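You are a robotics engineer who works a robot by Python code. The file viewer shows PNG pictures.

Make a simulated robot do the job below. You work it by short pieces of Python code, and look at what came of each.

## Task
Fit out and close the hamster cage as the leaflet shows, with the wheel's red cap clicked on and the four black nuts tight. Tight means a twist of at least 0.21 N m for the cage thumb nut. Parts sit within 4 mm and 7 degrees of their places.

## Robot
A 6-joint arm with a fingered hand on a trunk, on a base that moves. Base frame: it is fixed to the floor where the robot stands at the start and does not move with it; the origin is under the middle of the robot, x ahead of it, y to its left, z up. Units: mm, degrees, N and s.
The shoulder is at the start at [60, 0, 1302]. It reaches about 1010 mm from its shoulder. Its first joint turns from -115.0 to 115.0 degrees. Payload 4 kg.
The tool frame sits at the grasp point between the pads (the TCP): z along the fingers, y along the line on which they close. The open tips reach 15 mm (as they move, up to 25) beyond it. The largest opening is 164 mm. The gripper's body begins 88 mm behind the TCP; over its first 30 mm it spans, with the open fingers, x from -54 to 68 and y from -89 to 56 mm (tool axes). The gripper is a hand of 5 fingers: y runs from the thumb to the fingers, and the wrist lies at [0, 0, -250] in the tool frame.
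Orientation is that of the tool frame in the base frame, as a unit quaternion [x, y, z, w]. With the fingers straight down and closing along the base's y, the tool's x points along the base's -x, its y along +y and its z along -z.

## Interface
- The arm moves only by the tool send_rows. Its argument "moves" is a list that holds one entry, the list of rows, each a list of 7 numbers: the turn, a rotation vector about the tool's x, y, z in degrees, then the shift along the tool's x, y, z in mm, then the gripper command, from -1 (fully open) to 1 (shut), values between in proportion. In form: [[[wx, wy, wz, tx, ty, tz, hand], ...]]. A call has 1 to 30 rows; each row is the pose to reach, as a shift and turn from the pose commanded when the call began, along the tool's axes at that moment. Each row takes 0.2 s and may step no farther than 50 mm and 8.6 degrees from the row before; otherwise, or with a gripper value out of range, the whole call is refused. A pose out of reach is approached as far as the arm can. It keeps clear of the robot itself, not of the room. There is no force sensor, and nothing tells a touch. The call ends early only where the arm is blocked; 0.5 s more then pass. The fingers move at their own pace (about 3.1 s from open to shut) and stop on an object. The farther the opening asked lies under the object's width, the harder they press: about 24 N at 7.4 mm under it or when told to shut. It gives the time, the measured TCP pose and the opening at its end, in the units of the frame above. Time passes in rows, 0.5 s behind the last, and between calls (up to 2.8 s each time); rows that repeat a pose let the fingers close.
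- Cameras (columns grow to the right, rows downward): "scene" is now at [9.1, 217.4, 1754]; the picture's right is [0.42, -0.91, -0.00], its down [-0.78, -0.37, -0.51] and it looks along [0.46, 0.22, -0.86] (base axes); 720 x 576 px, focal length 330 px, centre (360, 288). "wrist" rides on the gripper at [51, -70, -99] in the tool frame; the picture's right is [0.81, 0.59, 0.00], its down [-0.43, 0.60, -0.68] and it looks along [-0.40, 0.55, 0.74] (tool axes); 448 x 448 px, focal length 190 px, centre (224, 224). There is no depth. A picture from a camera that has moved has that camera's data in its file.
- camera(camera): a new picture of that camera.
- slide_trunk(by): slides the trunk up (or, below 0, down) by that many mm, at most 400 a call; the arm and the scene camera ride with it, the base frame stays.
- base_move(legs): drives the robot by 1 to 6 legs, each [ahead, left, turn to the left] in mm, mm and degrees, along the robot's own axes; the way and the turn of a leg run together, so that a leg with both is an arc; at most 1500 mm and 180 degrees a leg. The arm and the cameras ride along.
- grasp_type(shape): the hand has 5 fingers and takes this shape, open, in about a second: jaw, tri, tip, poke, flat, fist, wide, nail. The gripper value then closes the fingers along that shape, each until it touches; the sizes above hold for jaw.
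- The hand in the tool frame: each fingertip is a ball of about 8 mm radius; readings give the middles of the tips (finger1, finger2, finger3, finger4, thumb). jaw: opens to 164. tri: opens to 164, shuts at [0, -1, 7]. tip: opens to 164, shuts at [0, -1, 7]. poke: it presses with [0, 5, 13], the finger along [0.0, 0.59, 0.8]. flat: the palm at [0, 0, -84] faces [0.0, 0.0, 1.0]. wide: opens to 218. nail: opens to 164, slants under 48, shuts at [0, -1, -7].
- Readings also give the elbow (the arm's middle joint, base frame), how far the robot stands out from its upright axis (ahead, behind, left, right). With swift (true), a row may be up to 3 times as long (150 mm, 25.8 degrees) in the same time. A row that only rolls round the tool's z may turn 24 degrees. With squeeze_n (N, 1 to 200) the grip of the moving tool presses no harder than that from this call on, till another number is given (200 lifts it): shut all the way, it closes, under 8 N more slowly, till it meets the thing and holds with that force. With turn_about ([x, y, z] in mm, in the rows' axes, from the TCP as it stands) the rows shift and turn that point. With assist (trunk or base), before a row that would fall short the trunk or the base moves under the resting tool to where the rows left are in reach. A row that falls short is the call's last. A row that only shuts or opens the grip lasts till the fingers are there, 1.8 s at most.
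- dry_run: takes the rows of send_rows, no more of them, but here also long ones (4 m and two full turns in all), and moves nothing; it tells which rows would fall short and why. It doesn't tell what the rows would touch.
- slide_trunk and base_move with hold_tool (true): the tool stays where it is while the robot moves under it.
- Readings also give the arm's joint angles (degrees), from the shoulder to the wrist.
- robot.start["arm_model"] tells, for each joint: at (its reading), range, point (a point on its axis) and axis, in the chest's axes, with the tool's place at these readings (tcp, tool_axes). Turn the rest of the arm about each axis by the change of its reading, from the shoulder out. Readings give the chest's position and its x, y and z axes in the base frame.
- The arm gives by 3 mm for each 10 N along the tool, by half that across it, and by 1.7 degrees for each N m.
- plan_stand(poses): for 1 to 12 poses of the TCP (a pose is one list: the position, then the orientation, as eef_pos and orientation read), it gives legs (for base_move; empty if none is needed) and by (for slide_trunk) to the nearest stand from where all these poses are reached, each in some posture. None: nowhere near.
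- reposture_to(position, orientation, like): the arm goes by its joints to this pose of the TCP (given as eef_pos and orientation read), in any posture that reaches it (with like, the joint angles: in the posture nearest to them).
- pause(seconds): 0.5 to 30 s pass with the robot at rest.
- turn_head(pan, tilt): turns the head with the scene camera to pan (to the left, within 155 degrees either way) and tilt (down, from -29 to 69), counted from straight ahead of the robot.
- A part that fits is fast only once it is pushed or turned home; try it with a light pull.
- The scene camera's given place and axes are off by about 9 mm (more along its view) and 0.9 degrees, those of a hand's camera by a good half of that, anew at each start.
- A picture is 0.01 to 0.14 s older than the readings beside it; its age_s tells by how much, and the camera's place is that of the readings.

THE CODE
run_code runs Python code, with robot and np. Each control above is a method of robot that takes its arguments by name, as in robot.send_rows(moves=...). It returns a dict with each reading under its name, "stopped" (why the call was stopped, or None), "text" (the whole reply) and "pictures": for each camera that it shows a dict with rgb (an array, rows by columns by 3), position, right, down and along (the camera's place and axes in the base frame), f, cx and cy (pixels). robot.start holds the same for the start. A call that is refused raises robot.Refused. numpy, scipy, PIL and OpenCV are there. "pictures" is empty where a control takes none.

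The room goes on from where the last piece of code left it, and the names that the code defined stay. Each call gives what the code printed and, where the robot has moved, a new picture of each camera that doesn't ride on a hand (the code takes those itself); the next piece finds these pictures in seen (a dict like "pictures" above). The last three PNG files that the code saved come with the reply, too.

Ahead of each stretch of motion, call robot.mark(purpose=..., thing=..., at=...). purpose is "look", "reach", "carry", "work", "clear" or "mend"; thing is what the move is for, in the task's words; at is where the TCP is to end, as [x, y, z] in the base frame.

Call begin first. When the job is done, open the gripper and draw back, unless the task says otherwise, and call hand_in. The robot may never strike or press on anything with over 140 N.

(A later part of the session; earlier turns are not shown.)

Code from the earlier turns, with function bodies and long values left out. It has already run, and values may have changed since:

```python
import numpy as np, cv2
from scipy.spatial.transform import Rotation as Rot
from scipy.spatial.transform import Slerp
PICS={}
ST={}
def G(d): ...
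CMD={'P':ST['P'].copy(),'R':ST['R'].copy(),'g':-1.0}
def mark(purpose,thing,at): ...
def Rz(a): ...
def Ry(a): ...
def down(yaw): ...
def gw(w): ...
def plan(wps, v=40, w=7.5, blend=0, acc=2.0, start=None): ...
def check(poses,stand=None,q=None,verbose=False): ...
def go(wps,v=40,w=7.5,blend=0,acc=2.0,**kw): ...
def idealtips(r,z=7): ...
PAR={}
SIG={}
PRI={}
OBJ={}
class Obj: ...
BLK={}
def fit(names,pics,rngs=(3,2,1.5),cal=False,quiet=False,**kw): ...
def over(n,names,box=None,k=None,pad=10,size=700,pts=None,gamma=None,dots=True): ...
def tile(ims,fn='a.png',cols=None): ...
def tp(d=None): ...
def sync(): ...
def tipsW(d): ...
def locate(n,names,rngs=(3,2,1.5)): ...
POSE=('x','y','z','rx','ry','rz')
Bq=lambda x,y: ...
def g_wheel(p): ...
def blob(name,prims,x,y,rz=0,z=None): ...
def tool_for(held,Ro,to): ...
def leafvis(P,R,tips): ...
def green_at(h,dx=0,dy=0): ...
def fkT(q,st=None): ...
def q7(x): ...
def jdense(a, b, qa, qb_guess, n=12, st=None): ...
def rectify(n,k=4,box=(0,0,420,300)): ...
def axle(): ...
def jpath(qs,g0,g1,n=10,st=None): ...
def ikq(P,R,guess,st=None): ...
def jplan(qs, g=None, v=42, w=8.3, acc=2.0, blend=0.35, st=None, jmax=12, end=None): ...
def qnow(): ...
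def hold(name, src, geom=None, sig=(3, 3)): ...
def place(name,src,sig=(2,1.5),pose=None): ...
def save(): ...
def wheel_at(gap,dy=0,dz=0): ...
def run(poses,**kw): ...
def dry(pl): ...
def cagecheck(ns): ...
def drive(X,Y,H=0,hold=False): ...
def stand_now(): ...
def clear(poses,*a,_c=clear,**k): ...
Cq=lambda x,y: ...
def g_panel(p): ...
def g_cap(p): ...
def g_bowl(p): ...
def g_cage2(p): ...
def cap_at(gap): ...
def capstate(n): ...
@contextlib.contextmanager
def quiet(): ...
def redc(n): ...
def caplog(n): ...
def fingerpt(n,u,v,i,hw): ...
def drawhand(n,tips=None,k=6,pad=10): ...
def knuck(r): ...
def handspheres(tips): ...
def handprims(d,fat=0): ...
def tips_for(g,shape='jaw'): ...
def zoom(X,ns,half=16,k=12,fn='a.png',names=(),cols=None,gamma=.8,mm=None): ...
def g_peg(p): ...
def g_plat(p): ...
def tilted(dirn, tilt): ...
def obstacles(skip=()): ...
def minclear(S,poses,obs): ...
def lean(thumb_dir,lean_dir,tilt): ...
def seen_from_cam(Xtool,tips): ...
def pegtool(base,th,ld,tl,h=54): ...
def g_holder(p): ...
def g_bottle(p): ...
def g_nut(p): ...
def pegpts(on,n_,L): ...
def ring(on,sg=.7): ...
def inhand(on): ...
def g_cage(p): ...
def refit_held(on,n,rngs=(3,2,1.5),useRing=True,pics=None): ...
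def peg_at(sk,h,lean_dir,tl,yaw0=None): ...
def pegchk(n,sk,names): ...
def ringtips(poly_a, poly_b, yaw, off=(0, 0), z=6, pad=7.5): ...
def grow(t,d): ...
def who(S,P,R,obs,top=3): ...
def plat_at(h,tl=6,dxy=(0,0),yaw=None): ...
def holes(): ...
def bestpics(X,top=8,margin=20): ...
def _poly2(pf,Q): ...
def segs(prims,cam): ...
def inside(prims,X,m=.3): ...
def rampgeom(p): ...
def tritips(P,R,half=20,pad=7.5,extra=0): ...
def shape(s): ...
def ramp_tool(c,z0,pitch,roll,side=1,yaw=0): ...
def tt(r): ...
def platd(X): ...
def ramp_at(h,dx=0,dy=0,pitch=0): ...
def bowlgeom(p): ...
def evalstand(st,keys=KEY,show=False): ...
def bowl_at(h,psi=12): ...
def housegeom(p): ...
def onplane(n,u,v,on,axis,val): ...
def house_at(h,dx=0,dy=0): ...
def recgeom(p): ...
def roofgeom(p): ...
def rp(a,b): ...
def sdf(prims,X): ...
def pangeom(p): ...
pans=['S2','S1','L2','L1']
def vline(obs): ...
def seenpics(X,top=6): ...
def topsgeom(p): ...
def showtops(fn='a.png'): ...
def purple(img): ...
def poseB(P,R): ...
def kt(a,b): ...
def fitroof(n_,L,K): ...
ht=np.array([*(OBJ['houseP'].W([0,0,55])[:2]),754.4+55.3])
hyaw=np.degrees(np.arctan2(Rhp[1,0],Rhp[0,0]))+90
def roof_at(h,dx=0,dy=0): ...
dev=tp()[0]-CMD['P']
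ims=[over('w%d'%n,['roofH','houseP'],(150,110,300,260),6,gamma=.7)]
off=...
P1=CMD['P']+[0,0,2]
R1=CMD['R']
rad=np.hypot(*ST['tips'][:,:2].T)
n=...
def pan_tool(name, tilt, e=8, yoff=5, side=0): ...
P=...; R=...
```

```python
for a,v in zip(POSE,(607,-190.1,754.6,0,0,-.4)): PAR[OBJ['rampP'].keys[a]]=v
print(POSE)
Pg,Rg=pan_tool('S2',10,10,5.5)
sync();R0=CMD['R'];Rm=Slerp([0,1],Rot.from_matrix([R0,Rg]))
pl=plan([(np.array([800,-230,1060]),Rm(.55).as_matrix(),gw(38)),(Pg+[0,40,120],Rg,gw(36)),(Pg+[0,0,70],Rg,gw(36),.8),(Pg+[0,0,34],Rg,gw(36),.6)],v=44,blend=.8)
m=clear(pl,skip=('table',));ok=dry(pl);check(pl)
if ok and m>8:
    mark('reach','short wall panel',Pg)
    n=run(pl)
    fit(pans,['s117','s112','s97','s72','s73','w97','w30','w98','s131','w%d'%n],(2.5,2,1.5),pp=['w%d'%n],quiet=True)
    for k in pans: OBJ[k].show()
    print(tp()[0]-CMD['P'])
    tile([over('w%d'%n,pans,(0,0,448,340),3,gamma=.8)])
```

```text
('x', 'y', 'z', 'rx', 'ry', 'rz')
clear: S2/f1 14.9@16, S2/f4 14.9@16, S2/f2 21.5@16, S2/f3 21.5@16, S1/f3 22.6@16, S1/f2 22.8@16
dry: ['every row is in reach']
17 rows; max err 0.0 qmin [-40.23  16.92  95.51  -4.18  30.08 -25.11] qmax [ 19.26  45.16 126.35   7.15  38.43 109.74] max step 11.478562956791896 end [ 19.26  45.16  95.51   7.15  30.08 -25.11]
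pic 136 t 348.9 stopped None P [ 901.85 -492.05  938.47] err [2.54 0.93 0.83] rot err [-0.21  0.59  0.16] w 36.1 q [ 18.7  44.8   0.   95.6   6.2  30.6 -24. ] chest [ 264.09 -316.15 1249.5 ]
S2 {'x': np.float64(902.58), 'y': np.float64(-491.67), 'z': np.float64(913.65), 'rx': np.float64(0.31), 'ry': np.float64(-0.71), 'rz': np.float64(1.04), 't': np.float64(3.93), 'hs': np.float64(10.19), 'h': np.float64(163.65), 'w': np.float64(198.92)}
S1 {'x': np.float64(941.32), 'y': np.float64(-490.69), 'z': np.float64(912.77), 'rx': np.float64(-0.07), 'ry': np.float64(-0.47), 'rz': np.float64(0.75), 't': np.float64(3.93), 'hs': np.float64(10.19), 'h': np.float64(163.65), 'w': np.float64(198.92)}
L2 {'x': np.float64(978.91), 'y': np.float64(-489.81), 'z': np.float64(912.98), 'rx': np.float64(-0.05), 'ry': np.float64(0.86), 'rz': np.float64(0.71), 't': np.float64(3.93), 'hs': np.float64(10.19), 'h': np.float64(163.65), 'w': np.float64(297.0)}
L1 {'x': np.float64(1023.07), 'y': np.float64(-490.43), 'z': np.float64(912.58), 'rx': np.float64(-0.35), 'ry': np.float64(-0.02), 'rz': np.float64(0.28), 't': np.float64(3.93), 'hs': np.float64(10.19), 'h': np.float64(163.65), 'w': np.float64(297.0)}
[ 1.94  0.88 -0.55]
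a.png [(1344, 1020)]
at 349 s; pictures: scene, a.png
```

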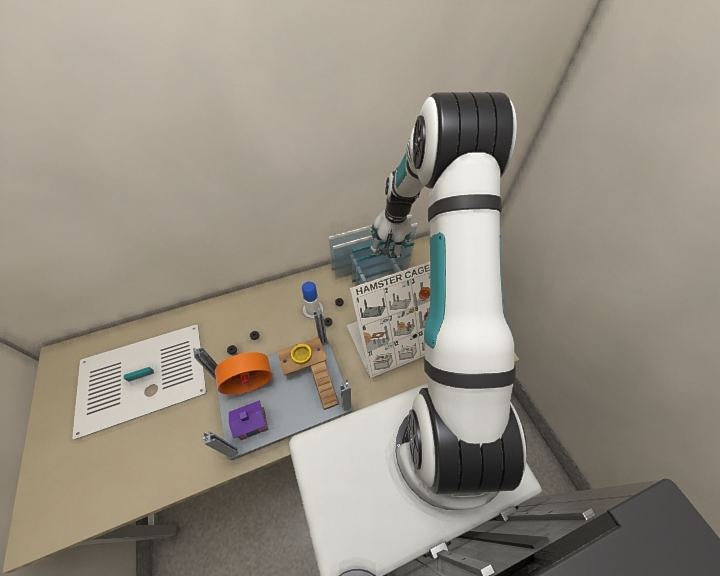

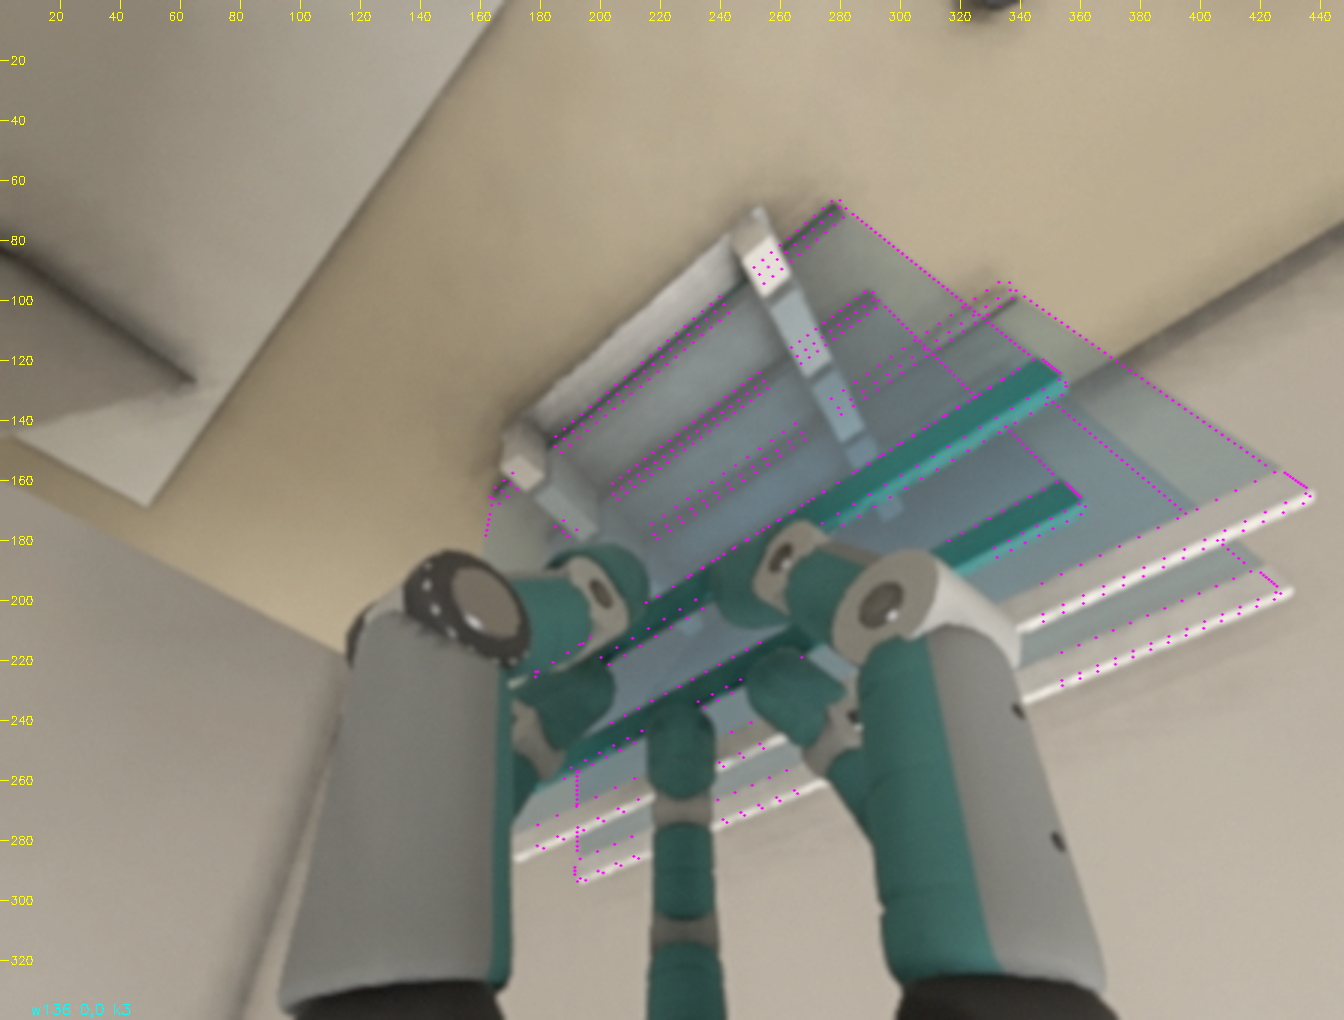

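```python
for k in [k for k in BLK if k[0] in pans]: del BLK[k]
PAR['S2.h']=PRI['S2.h']=168;PAR['L2.ry']=0.3
for k in pans: PRI[k+'.z']=PAR[k+'.z']=913.5;SIG[k+'.z']=1.5
ws=['w136','w97','w98','w130','w135'];ss=['s117','s112','s97','s72','s73','s131','s136']
fit(pans+['table','leaf','cage','bottle','holder'],ws+ss,(2,1.5,1.2),pp=ws,frozen=['table','leaf','cage','bottle','holder'],quiet=True)
for k in pans: OBJ[k].show()
print(tp()[0]-CMD['P'])
tile([over('w136',pans,(240,50,370,180),7,gamma=.8),over('w136',pans,(320,80,448,220),7,gamma=.8),over('w136',pans,(150,130,230,200),10,gamma=.8),over('w130',pans,(340,210,448,320),8,gamma=.8)],cols=2)
```

```text
S2 {'x': np.float64(903.15), 'y': np.float64(-491.82), 'z': np.float64(912.8), 'rx': np.float64(0.27), 'ry': np.float64(-0.77), 'rz': np.float64(0.75), 't': np.float64(3.91), 'hs': np.float64(10.16), 'h': np.float64(165.88), 'w': np.float64(198.91)}
S1 {'x': np.float64(941.7), 'y': np.float64(-491.23), 'z': np.float64(912.31), 'rx': np.float64(-0.04), 'ry': np.float64(-0.67), 'rz': np.float64(0.5), 't': np.float64(3.91), 'hs': np.float64(10.16), 'h': np.float64(165.88), 'w': np.float64(198.91)}
L2 {'x': np.float64(978.37), 'y': np.float64(-489.45), 'z': np.float64(913.4), 'rx': np.float64(-0.27), 'ry': np.float64(0.47), 'rz': np.float64(0.45), 't': np.float64(3.91), 'hs': np.float64(10.16), 'h': np.float64(165.88), 'w': np.float64(297.08)}
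L1 {'x': np.float64(1021.35), 'y': np.float64(-489.87), 'z': np.float64(913.71), 'rx': np.float64(-0.22), 'ry': np.float64(-0.71), 'rz': np.float64(0.51), 't': np.float64(3.91), 'hs': np.float64(10.16), 'h': np.float64(165.88), 'w': np.float64(297.08)}
[ 1.95  0.07 -0.44]
a.png [(910, 910), (896, 980), (800, 700), (864, 880)]
at 349 s; pictures: a.png
```

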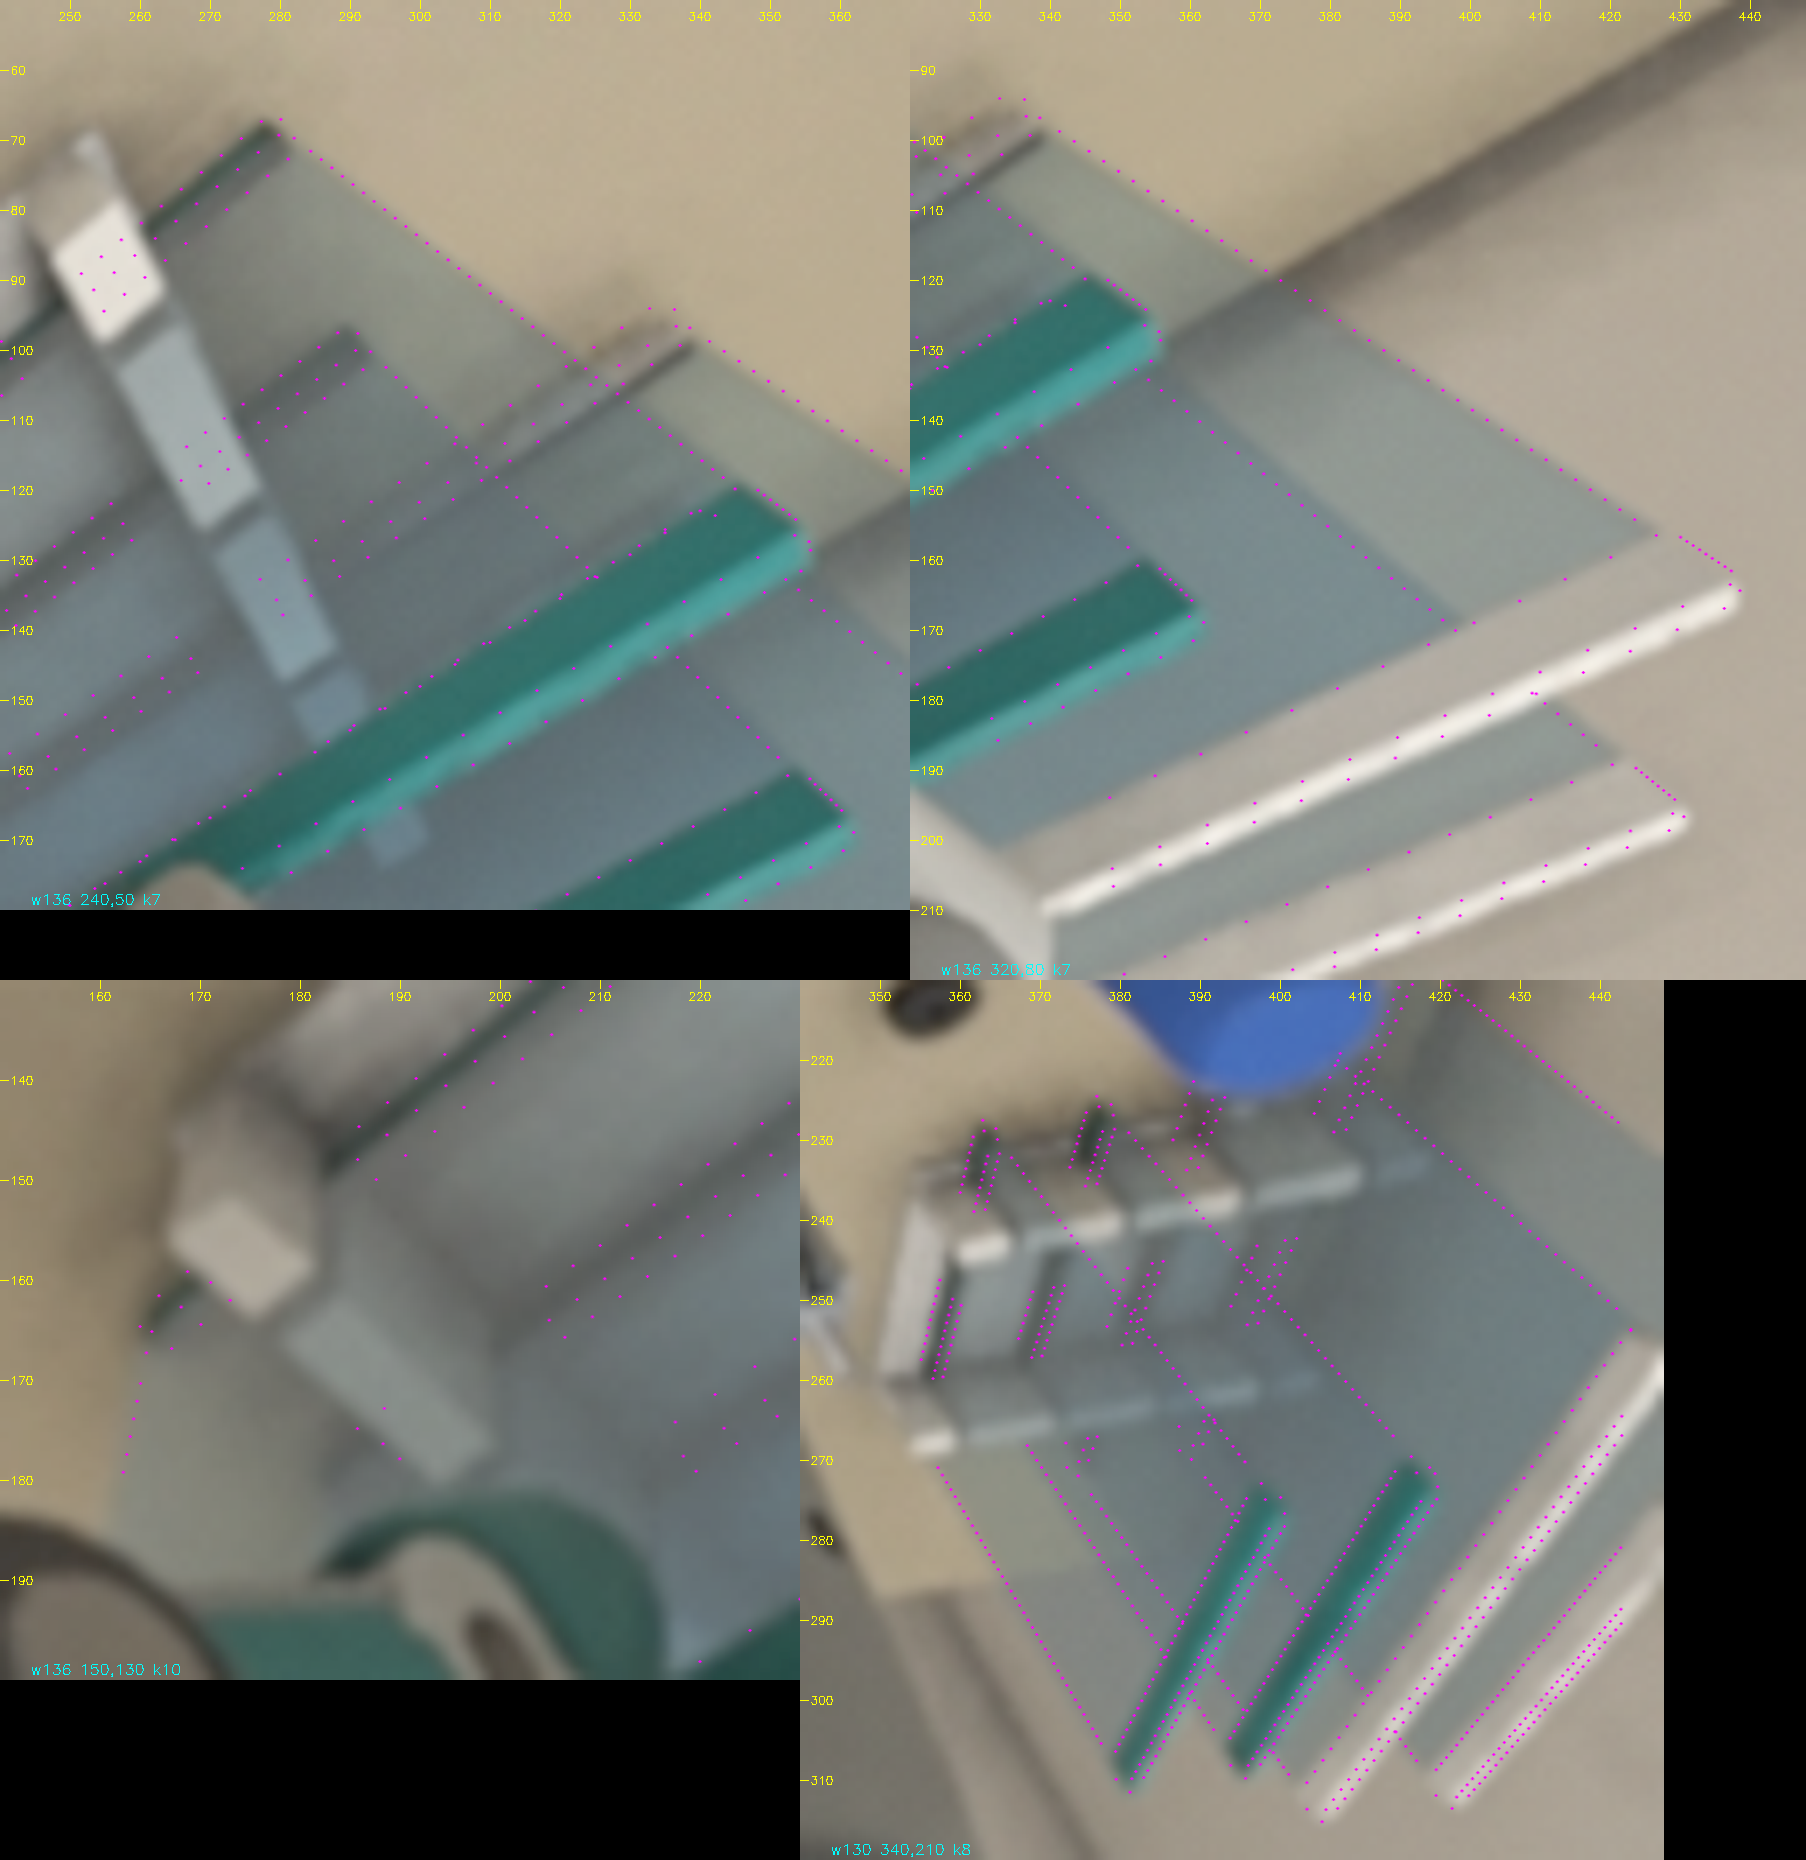

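```python
import inspect
print(sorted([k for k in PICS.keys() if k[1:].isdigit() and int(k[1:])>130]))
print(CMD['P'],ST['P'],CMD['g'],ST['w'])
Pg,Rg=pan_tool('S2',10,10,5.5);print(Pg,np.degrees(Rot.from_matrix(Rg@CMD['R'].T).as_rotvec()))
a=over('w136',['S2','S1','L2','L1'],(0,0,448,448),2,gamma=.8)
b=over('s136',['S2','S1','L2','L1'],(0,0,720,576),1.5,gamma=.8)
tile([a,b],'a.png',2)
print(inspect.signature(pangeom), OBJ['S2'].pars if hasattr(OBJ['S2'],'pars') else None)
print([ (k,round(v,2)) for k,v in PAR.items() if k.startswith('S2') or k.startswith('pan')])
```

```text
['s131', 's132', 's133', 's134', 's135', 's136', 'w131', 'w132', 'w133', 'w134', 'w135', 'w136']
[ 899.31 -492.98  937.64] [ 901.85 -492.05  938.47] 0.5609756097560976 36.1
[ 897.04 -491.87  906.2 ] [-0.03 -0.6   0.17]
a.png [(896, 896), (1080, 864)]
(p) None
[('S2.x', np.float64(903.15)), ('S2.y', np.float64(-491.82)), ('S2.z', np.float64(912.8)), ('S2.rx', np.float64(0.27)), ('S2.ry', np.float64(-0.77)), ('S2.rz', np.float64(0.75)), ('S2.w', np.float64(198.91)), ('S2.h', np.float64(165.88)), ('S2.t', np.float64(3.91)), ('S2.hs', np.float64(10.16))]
at 349 s; pictures: a.png
```

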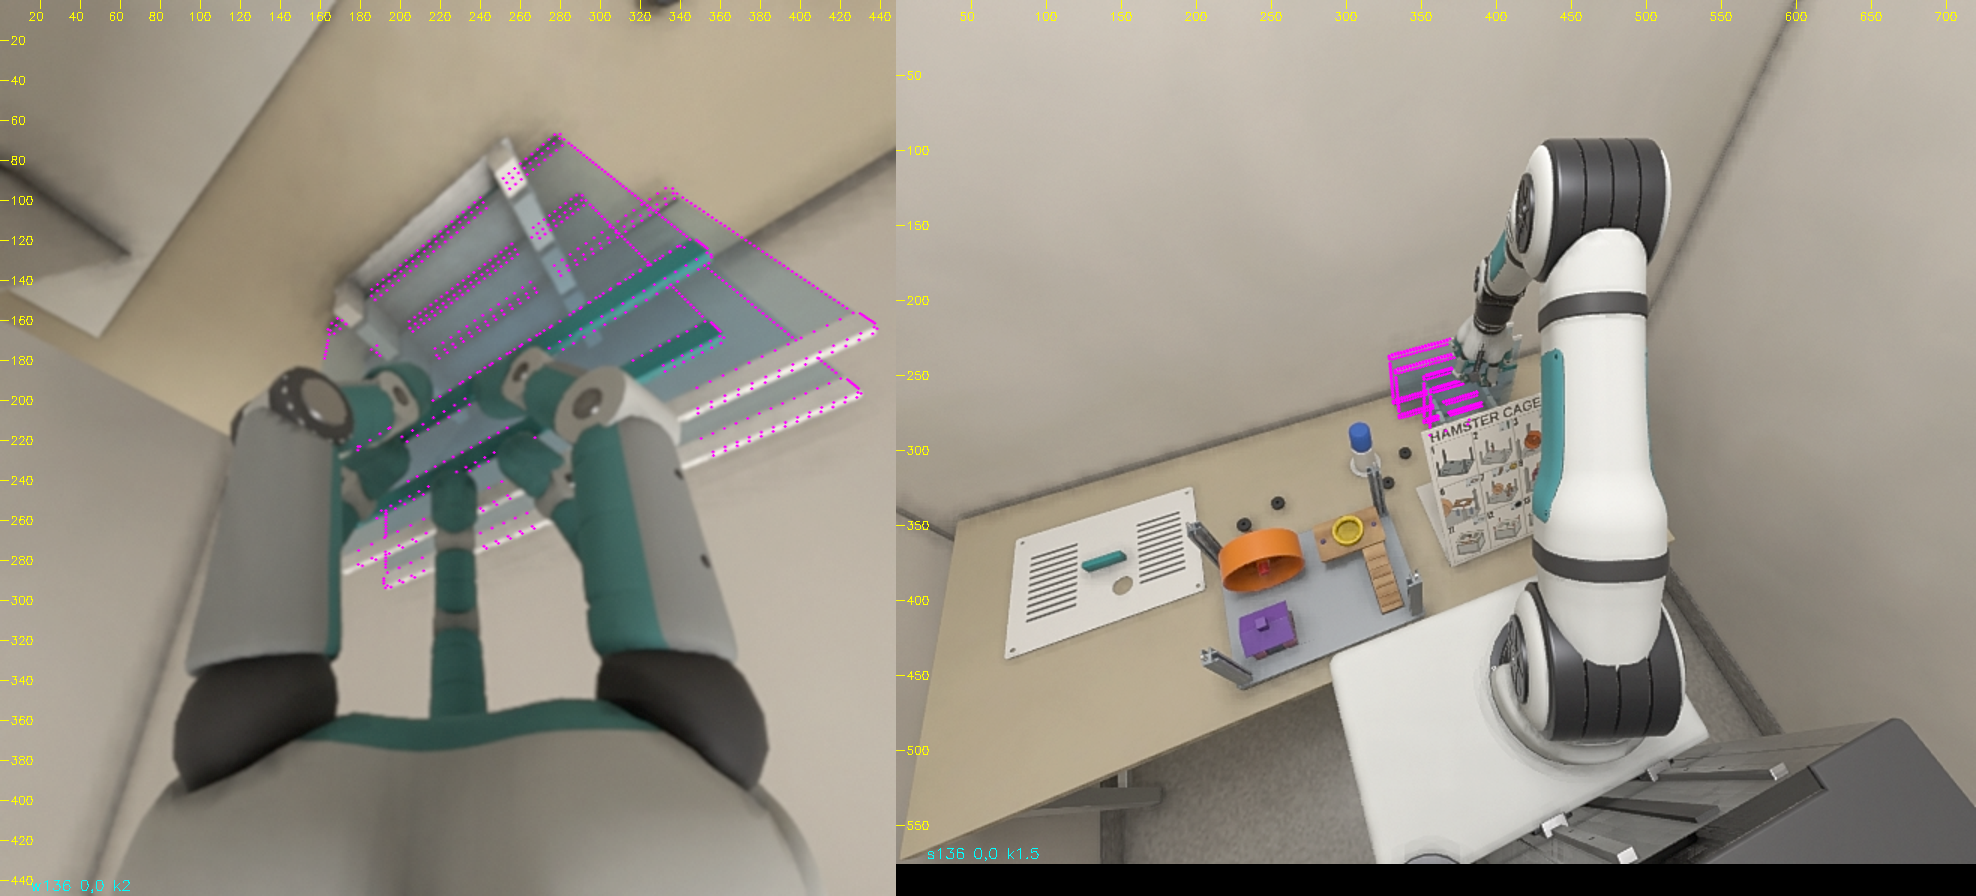

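```python
print(tp('w136'))
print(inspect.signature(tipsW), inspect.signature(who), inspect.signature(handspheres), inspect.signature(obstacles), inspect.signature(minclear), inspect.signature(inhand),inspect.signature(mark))
print(ST['tips'])
Pa,Ra=tp('w136')[:2] if np.shape(tp('w136')[0])==(3,) else tp('w136')[::-1]
dev=Pa-CMD['P'];print('dev',dev,np.degrees(Rot.from_matrix(Ra@CMD['R'].T).as_rotvec()))
```

```text
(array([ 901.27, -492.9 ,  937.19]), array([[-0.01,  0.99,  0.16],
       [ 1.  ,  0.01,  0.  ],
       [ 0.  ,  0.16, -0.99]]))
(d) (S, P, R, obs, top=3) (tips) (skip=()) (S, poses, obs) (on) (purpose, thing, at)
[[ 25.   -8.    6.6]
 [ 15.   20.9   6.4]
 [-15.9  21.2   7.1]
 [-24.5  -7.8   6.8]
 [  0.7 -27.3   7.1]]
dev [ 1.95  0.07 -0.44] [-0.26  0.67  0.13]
at 349 s; pictures: none, as the robot has not moved
```

```python
def tipsIn(name,P,R,tips=None):
    tips=ST['tips'] if tips is None else tips
    Rp,tq=OBJ[name].pose();return ((tips@R.T+P)-tq)@Rp
np.set_printoptions(precision=1,suppress=True)
print(tipsIn('S2',Pa,Ra));print(tipsIn('S2',Pg,Rg));print(tipsIn('S1',Pg,Rg))
S=handspheres(ST['tips'])
obs=obstacles(skip=())
for s in [0,.3,.6,.8,1]:
    print(s,who(S,Pa+(Pg-Pa)*s,Rg,obs,3))
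```

```text
[[ -8.4  24.   16.6]
 [ 20.1  14.   21.2]
 [ 20.5 -16.9  20.7]
 [ -8.3 -25.5  16.6]
 [-27.5  -0.3  13.3]]
[[-12.9  25.  -14.4]
 [ 15.5  15.   -9.2]
 [ 15.9 -15.9  -9.8]
 [-12.7 -24.5 -14.6]
 [-31.9   0.7 -18.3]]
[[-51.6  24.8 -13.4]
 [-23.1  14.9  -8.1]
 [-22.5 -16.   -8.9]
 [-51.1 -24.7 -13.8]
 [-70.4   0.4 -17.4]]
0 [(('S2', 3), 9.6), (('S2', 0), 9.8), (('S1', 2), 18.3)]
0.3 [(('S2', 3), 2.6), (('S2', 0), 2.9), (('S1', 2), 12.0)]
0.6 [(('S2', 3), 0.8), (('S2', 0), 1.1), (('S1', 2), 8.6)]
0.8 [(('S2', 3), 1.8), (('S2', 0), 2.0), (('S1', 2), 7.0)]
1 [(('S2', 3), 2.7), (('S2', 0), 2.9), (('S1', 2), 5.3)]
at 349 s; pictures: none, as the robot has not moved
```

```python
dR=Ra@CMD['R'].T
Rc=Rot.from_rotvec(-0.8*Rot.from_matrix(dR).as_rotvec()).as_matrix()@Rg
Pc=Pg-0.8*dev
mark('reach','short wall panel',Pg)
pl=plan([(Pc+[0,0,22],Rc,None),(Pc,Rc,None)],v=12,blend=.5)
print(len(pl));dry(pl)
n=run(pl)
Pa,Ra=tp('w%d'%n);print(n,Pa-Pg)
locate(n,['S2','S1'])
print(tipsIn('S2',Pa,Ra))
a=over('w%d'%n,['S2','S1'],(100,40,448,340),3,gamma=.8);tile([a],'a.png')
```

```text
5
dry: ['every row is in reach']
pic 137 t 350.1 stopped None P [ 898.7 -490.5  906.1] err [ 3.2  1.4 -0.4] rot err [-0.2  0.4  0.2] w 36.1 q [ 18.9  47.7   0.   96.6   8.7  25.7 -26.6] chest [ 264.2 -316.1 1249.5]
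137 [ 1.6  1.4 -0.1]
w137 dp [-1.3  0.2 -0.6  0.1  0.1 -0.1] sd [0.2 0.1 0.2] {'S2': (179, 0.29), 'S1': (129, 0.21)} tool [ 897.3 -490.3  905.5]
[[-11.3  26.3 -14.5]
 [ 17.1  16.4  -9.3]
 [ 17.6 -14.5  -9.9]
 [-11.  -23.2 -14.7]
 [-30.2   2.  -18.4]]
a.png [(1044, 900)]
at 350 s; pictures: scene, a.png
```

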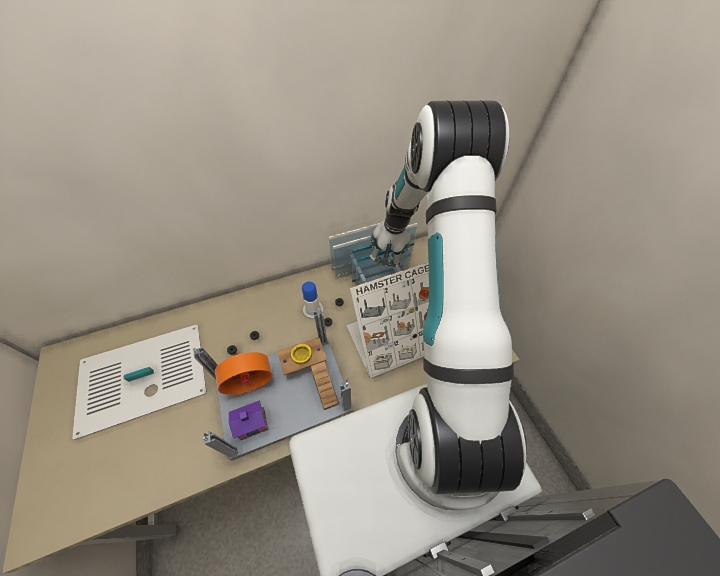

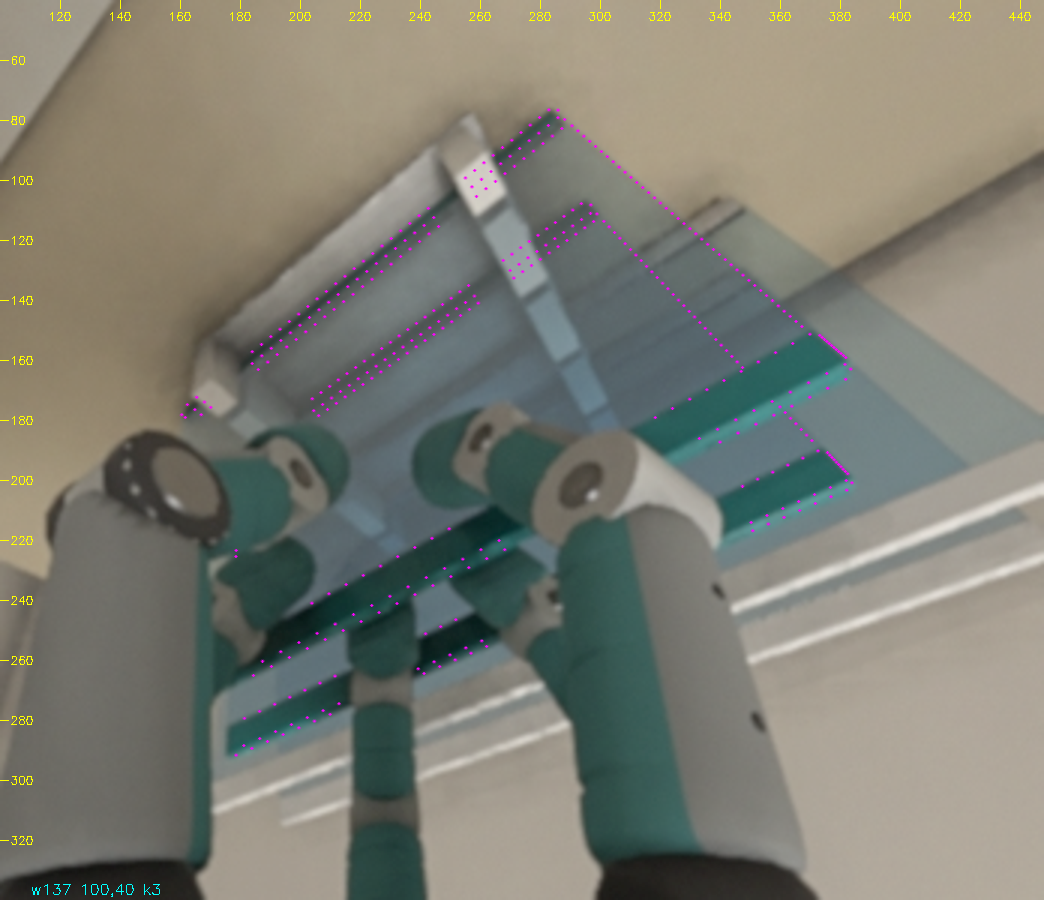

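```python
obs=obstacles(skip=())
for tilt,r in [(10,26),(7,24),(5,22),(3,20),(0,18),(0,20)]:
    Pq,Rq=pan_tool('S2',tilt,10,4.5);tp_=ringtips(r) if False else np.array([[r*np.cos(a),r*np.sin(a),6.5] for a in np.radians([-18,54,126,198,-90])])
    print(tilt,r,Pq,who(handspheres(tp_),Pq,Rq,obstacles(skip=('S2',)),3),tipsIn('S2',Pq,Rq,tp_)[:,0])
```

```text
10 26 [ 898.  -491.9  906.4] [(('S1', 2), 4.9), (('S1', 1), 5.2), (('leaf', 7), 30.6)] [-12.   16.6  16.6 -12.  -29.7]
7 24 [ 898.2 -491.9  906.7] [(('S1', 2), 4.6), (('S1', 1), 4.9), (('S1', 12), 29.3)] [-11.6  15.   15.  -11.6 -28. ]
5 22 [ 898.4 -491.9  906.8] [(('S1', 2), 4.8), (('S1', 1), 5.2), (('S1', 12), 27.6)] [-11.1  13.4  13.4 -11.1 -26.2]
3 20 [ 898.5 -491.9  907. ] [(('S1', 2), 4.7), (('S1', 1), 5.0), (('S1', 12), 25.9)] [-10.6  11.8  11.8 -10.6 -24.4]
0 18 [ 898.7 -491.9  907.2] [(('S1', 2), 4.3), (('S1', 1), 4.6), (('S1', 12), 23.6)] [-10.1  10.1  10.1 -10.1 -22.5]
0 20 [ 898.7 -491.9  907.2] [(('S1', 2), 3.1), (('S1', 1), 3.4), (('S1', 12), 23.9)] [-10.7  11.7  11.7 -10.7 -24.5]
at 350 s; pictures: none, as the robot has not moved
```

```python
Pa,Ra=tp('w137');dev=Pa-CMD['P'];dr=Rot.from_matrix(Ra@CMD['R'].T).as_rotvec();print(dev,np.degrees(dr))
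Pq,Rq=pan_tool('S2',0.5,10,4.5)
Rc=Rot.from_rotvec(-0.8*dr).as_matrix()@Rq;Pc=Pq-0.9*dev
pl=plan([(Pc,Rc,gw(22))],v=12,w=4)
pl+= [(Pc,Rc,gw(8))]*3
print(len(pl));dry(pl)
n=run(pl,squeeze_n=20)
print(ST['tips'])
locate(n,['S1','L2'])
Pa,Ra=tp('w%d'%n);print(tipsIn('S2',Pa,Ra))
a=over('w%d'%n,['S2','S1'],(100,40,448,340),3,gamma=.8);tile([a],'a.png')
```

```text
[ 1.9  1.6 -1. ] [-0.2  0.5  0.1]
8
dry: ['every row is in reach']
pic 138 t 357.0 stopped None P [ 899.7 -491.1  908.7] err [2.7 2.2 0.6] rot err [-0.   0.2 -0. ] w 22.5 q [ 17.7  51.4   0.   87.5   1.   39.7 -18.6] chest [ 264.5 -316.2 1249.5]
[[  8.7  -4.8   2.2]
 [  5.7  10.    1.5]
 [ -6.2  10.1   2.7]
 [ -8.7  -4.    2.4]
 [  0.4 -10.7   2.2]]
w138 dp [-0.7 -0.5 -1.5 -0.   0.1  0. ] sd [0.3 0.2 0.2] {'S1': (132, 0.23), 'L2': (144, 0.38)} tool [ 899.  -491.6  907.2]
[[ -9.    8.9  -7.8]
 [  5.8   5.9  -7. ]
 [  5.9  -6.   -8.2]
 [ -8.3  -8.5  -8. ]
 [-14.9   0.6  -7.9]]
a.png [(1044, 900)]
at 357 s; pictures: scene, a.png
```

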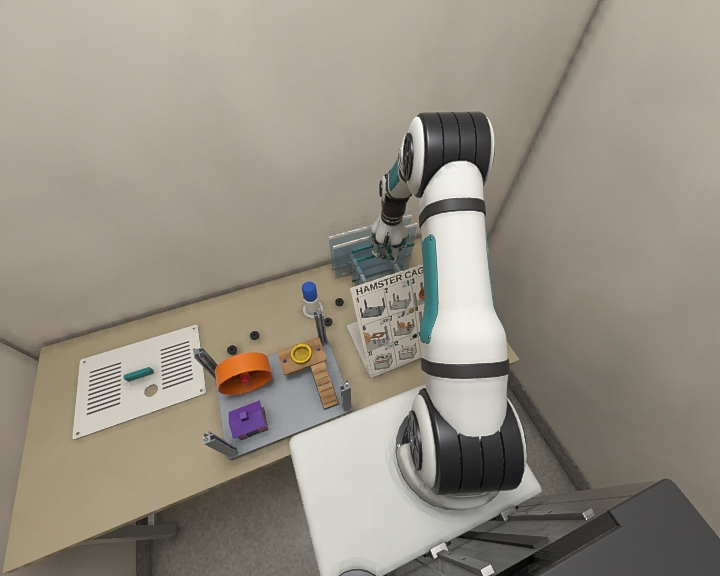

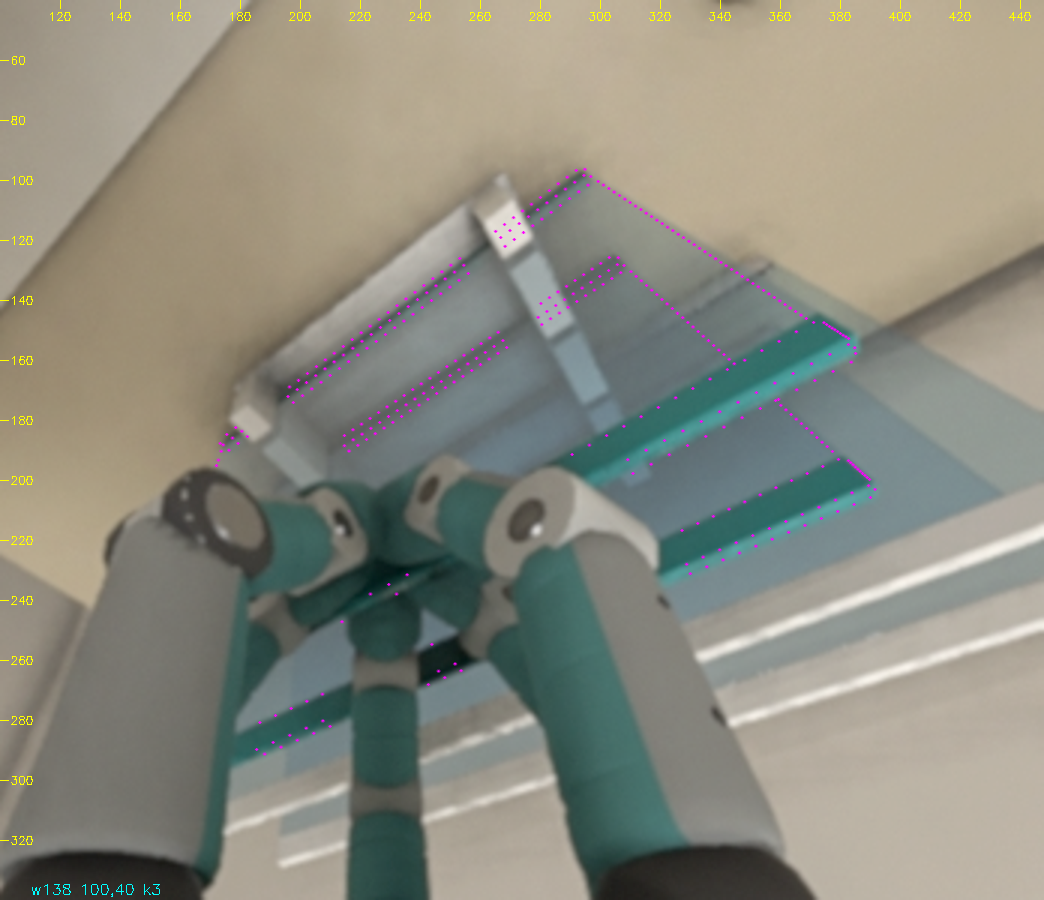

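```python
print(ST['r']['text'])
a=over('w138',[],(170,180,300,290),8,gamma=.55,dots=False);tile([a],'a.png')
```

```text
time: 357.0
eef_pos: [1007.7, 184.9, 908.6]
orientation: [0.426, 0.905, 0.012, 0.004]
gripper_width: 22.5
shape: jaw
fingertips: [[8.7, -4.8, 2.2], [5.7, 10.0, 1.5], [-6.2, 10.1, 2.7], [-8.7, -4.0, 2.4], [0.4, -10.7, 2.2]]
joint angles: [17.7, 51.4, 0.0, 87.5, 1.0, 39.7, -18.6]
elbow: [725.1, 70.4, 1438.0]
joints allow a turn about the tool's z of: [190.0, -150.0]
trunk travel left (down, up): [-777.0, 213.0]
robot x, y, heading: [402.4, -80.3, 39.6]
stands out: [689.0, 335.0, 308.0, 308.0]
chest position: [404.5, -79.3, 1249.5]
chest axes: [[0.7708, 0.637, -0.0021], [-0.6371, 0.7708, -0.0001], [0.0016, 0.0014, 1.0]]
head pan, tilt: [-22.0, 55.0]
a.png [(1040, 880)]
at 357 s; pictures: a.png
```

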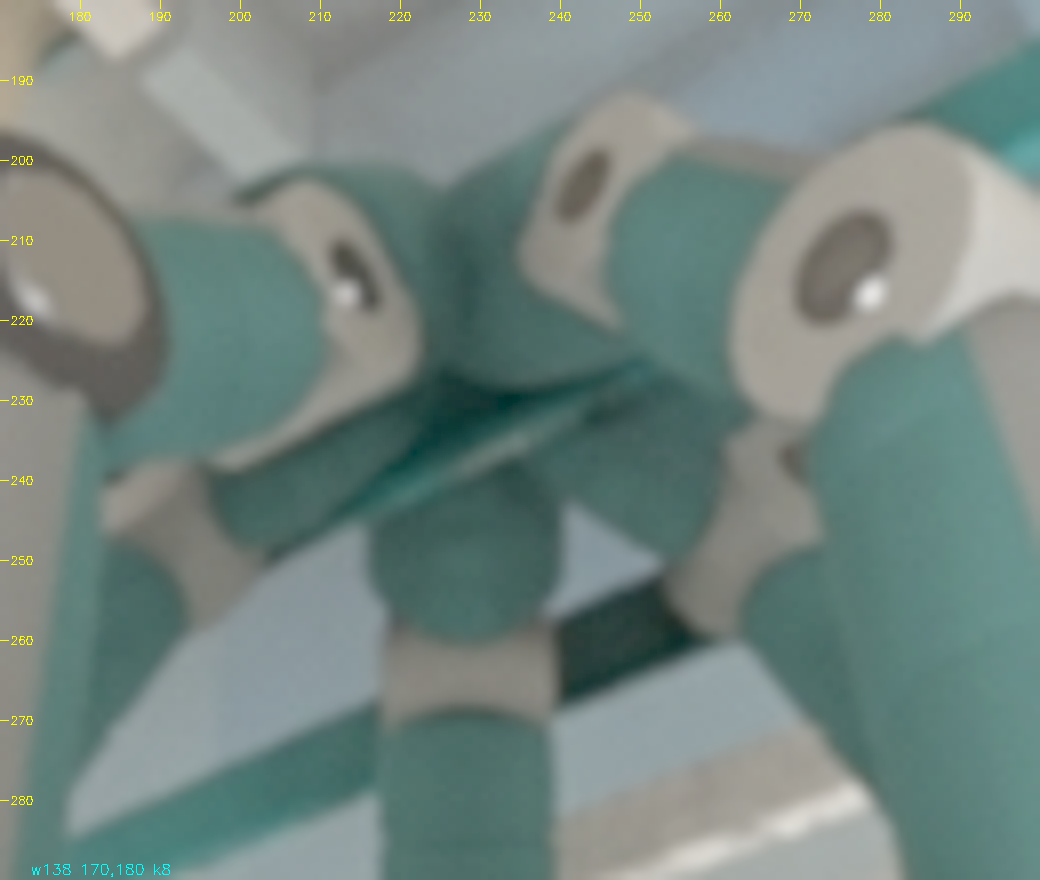

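```python
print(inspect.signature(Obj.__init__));print(OBJ['S2'].__dict__.keys(), OBJ['S2'].pics)
mark('carry','short wall panel',[641.9,81,935])
pl=plan([(CMD['P']+[0,0,35],None,None)],v=14)
n=run(pl)
print(ST['tips'])
hS2=hold('hS2','S2')
print([ (k,round(float(v),2)) for k,v in PAR.items() if k.startswith('hS2')])
a=over('w%d'%n,['hS2','S1'],(100,40,448,340),3,gamma=.8);tile([a],'a.png')
```

```text
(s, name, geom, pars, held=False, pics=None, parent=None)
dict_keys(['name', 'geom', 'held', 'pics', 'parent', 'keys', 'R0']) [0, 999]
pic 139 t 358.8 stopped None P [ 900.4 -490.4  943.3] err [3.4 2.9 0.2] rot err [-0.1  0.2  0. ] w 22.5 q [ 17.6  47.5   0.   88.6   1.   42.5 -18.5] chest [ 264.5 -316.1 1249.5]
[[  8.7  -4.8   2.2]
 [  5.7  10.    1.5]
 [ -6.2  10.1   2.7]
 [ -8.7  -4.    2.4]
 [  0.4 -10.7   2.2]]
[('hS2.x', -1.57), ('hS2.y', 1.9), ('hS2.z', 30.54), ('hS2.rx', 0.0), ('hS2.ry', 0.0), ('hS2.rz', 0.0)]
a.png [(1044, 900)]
at 359 s; pictures: scene, a.png
```

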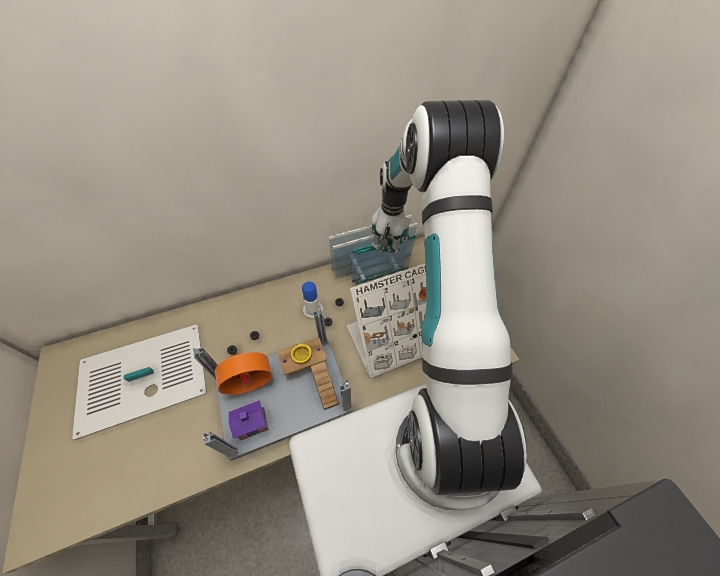

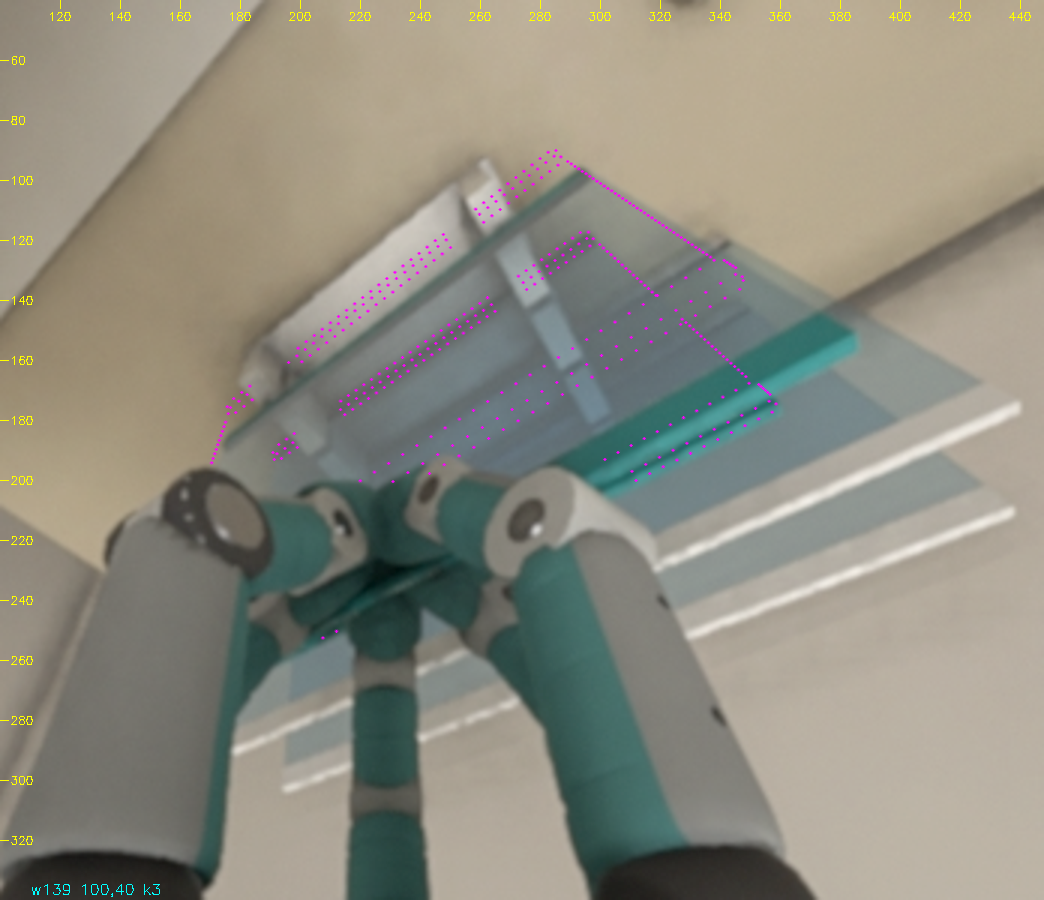

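```python
print(OBJ['S2'].pics,OBJ['hS2'].pics,OBJ['hS2'].keys,OBJ['hS2'].R0,[PRI[k] for k in OBJ['hS2'].keys],[SIG[k] for k in OBJ['hS2'].keys])
OBJ['S2'].pics=[0,137]
for k,v in zip('xyz',(-1,2.7,-5.5)): PAR['hS2.'+k]=v;PRI['hS2.'+k]=v if np.isscalar(PRI['hS2.'+k]) else (v,)+tuple(PRI['hS2.'+k][1:])
fit(['hS2'],['w139'],(3,2,1.5),only=POSE)
print([ (k,round(float(v),2)) for k,v in PAR.items() if k.startswith('hS2')])
inhand('hS2')
a=over('w139',['hS2'],(140,70,400,270),4,gamma=.8);tile([a],'a.png')
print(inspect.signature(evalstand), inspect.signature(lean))
```

```text
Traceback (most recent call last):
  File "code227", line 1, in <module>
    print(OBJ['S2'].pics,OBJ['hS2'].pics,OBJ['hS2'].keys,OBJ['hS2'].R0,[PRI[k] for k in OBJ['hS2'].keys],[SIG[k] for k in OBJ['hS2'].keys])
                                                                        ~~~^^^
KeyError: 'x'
at 359 s; pictures: none, as the robot has not moved
```

```python
print(OBJ['S2'].pics,OBJ['hS2'].pics,OBJ['hS2'].keys,OBJ['hS2'].R0,[PRI['hS2.'+k] for k in OBJ['hS2'].keys],[SIG['hS2.'+k] for k in OBJ['hS2'].keys])
OBJ['S2'].pics=[0,137]
for k,v in zip('xyz',(-1,2.7,-5.5)): PAR['hS2.'+k]=v;PRI['hS2.'+k]=v if np.isscalar(PRI['hS2.'+k]) else (v,)+tuple(PRI['hS2.'+k][1:])
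fit(['hS2'],['w139'],(3,2,1.5),only=POSE)
print([ (k,round(float(v),2)) for k,v in PAR.items() if k.startswith('hS2')])
inhand('hS2')
a=over('w139',['hS2'],(140,70,400,270),4,gamma=.8);tile([a],'a.png')
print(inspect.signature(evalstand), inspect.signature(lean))
```

```text
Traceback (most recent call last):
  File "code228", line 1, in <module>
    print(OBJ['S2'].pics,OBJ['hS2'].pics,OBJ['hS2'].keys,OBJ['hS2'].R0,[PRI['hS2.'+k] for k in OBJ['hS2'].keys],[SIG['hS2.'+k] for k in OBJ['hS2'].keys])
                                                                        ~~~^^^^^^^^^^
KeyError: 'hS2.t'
at 359 s; pictures: none, as the robot has not moved
```

```python
o=OBJ['hS2'];print(o.keys,o.pics,OBJ['S2'].pics,o.R0,o.held)
print({k:PAR[k] for k in PAR if k.startswith('hS2')});print({k:PRI[k] for k in PRI if k.startswith('hS2')});print({k:SIG[k] for k in SIG if k.startswith('hS2')})
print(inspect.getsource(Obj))
```

```text
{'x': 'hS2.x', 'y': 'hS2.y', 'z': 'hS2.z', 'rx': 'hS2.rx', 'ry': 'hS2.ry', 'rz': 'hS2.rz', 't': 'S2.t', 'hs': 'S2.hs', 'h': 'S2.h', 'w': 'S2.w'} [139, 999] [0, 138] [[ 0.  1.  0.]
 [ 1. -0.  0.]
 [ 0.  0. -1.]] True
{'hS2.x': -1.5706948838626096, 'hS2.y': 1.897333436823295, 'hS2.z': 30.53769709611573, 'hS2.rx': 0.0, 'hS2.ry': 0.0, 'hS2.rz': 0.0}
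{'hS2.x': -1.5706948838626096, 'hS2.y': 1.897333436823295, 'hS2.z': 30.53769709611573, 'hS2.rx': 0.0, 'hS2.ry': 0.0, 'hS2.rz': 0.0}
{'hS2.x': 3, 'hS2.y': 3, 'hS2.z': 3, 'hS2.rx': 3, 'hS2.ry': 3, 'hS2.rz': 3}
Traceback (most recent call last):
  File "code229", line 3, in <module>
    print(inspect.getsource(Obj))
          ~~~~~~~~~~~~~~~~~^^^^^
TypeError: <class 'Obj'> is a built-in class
at 359 s; pictures: none, as the robot has not moved
```

```python
OBJ['S2'].pics=[0,137]
for k,v in zip('xyz',(-1,2.7,-5.5)): PAR['hS2.'+k]=v;PRI['hS2.'+k]=v
fit(['hS2'],['w139'],(3,2,1.5),only=POSE)
print([ (k,round(float(v),2)) for k,v in PAR.items() if k.startswith('hS2')])
inhand('hS2')
a=over('w139',['hS2'],(140,70,400,270),4,gamma=.8);tile([a],'a.png')
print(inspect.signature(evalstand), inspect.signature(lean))
print(pangeom({'w':198.9,'h':166,'t':3.9,'hs':10}))
```

```text
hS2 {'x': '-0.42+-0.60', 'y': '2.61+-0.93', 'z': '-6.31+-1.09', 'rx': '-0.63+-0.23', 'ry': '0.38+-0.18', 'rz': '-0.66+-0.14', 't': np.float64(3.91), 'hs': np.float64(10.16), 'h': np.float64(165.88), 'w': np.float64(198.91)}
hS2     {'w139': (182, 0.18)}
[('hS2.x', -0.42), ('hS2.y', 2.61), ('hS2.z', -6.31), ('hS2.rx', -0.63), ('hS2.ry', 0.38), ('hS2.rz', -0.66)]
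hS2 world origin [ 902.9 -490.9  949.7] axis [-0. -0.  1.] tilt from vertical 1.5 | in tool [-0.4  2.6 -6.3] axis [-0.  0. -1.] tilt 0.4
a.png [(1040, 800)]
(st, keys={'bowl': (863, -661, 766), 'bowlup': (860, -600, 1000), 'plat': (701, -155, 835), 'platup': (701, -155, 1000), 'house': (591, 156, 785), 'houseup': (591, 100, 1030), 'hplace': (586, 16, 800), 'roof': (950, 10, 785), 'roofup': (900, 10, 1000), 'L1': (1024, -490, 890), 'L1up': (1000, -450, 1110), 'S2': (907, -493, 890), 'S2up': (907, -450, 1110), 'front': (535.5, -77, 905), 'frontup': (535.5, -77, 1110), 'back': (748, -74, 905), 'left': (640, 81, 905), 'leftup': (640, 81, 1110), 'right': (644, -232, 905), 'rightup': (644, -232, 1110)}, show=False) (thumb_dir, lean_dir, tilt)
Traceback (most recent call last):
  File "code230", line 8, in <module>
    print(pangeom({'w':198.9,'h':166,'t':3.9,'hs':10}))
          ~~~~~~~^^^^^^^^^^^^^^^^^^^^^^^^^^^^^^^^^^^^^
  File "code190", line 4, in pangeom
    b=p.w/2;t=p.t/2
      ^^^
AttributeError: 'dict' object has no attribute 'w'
at 359 s; pictures: a.png
```

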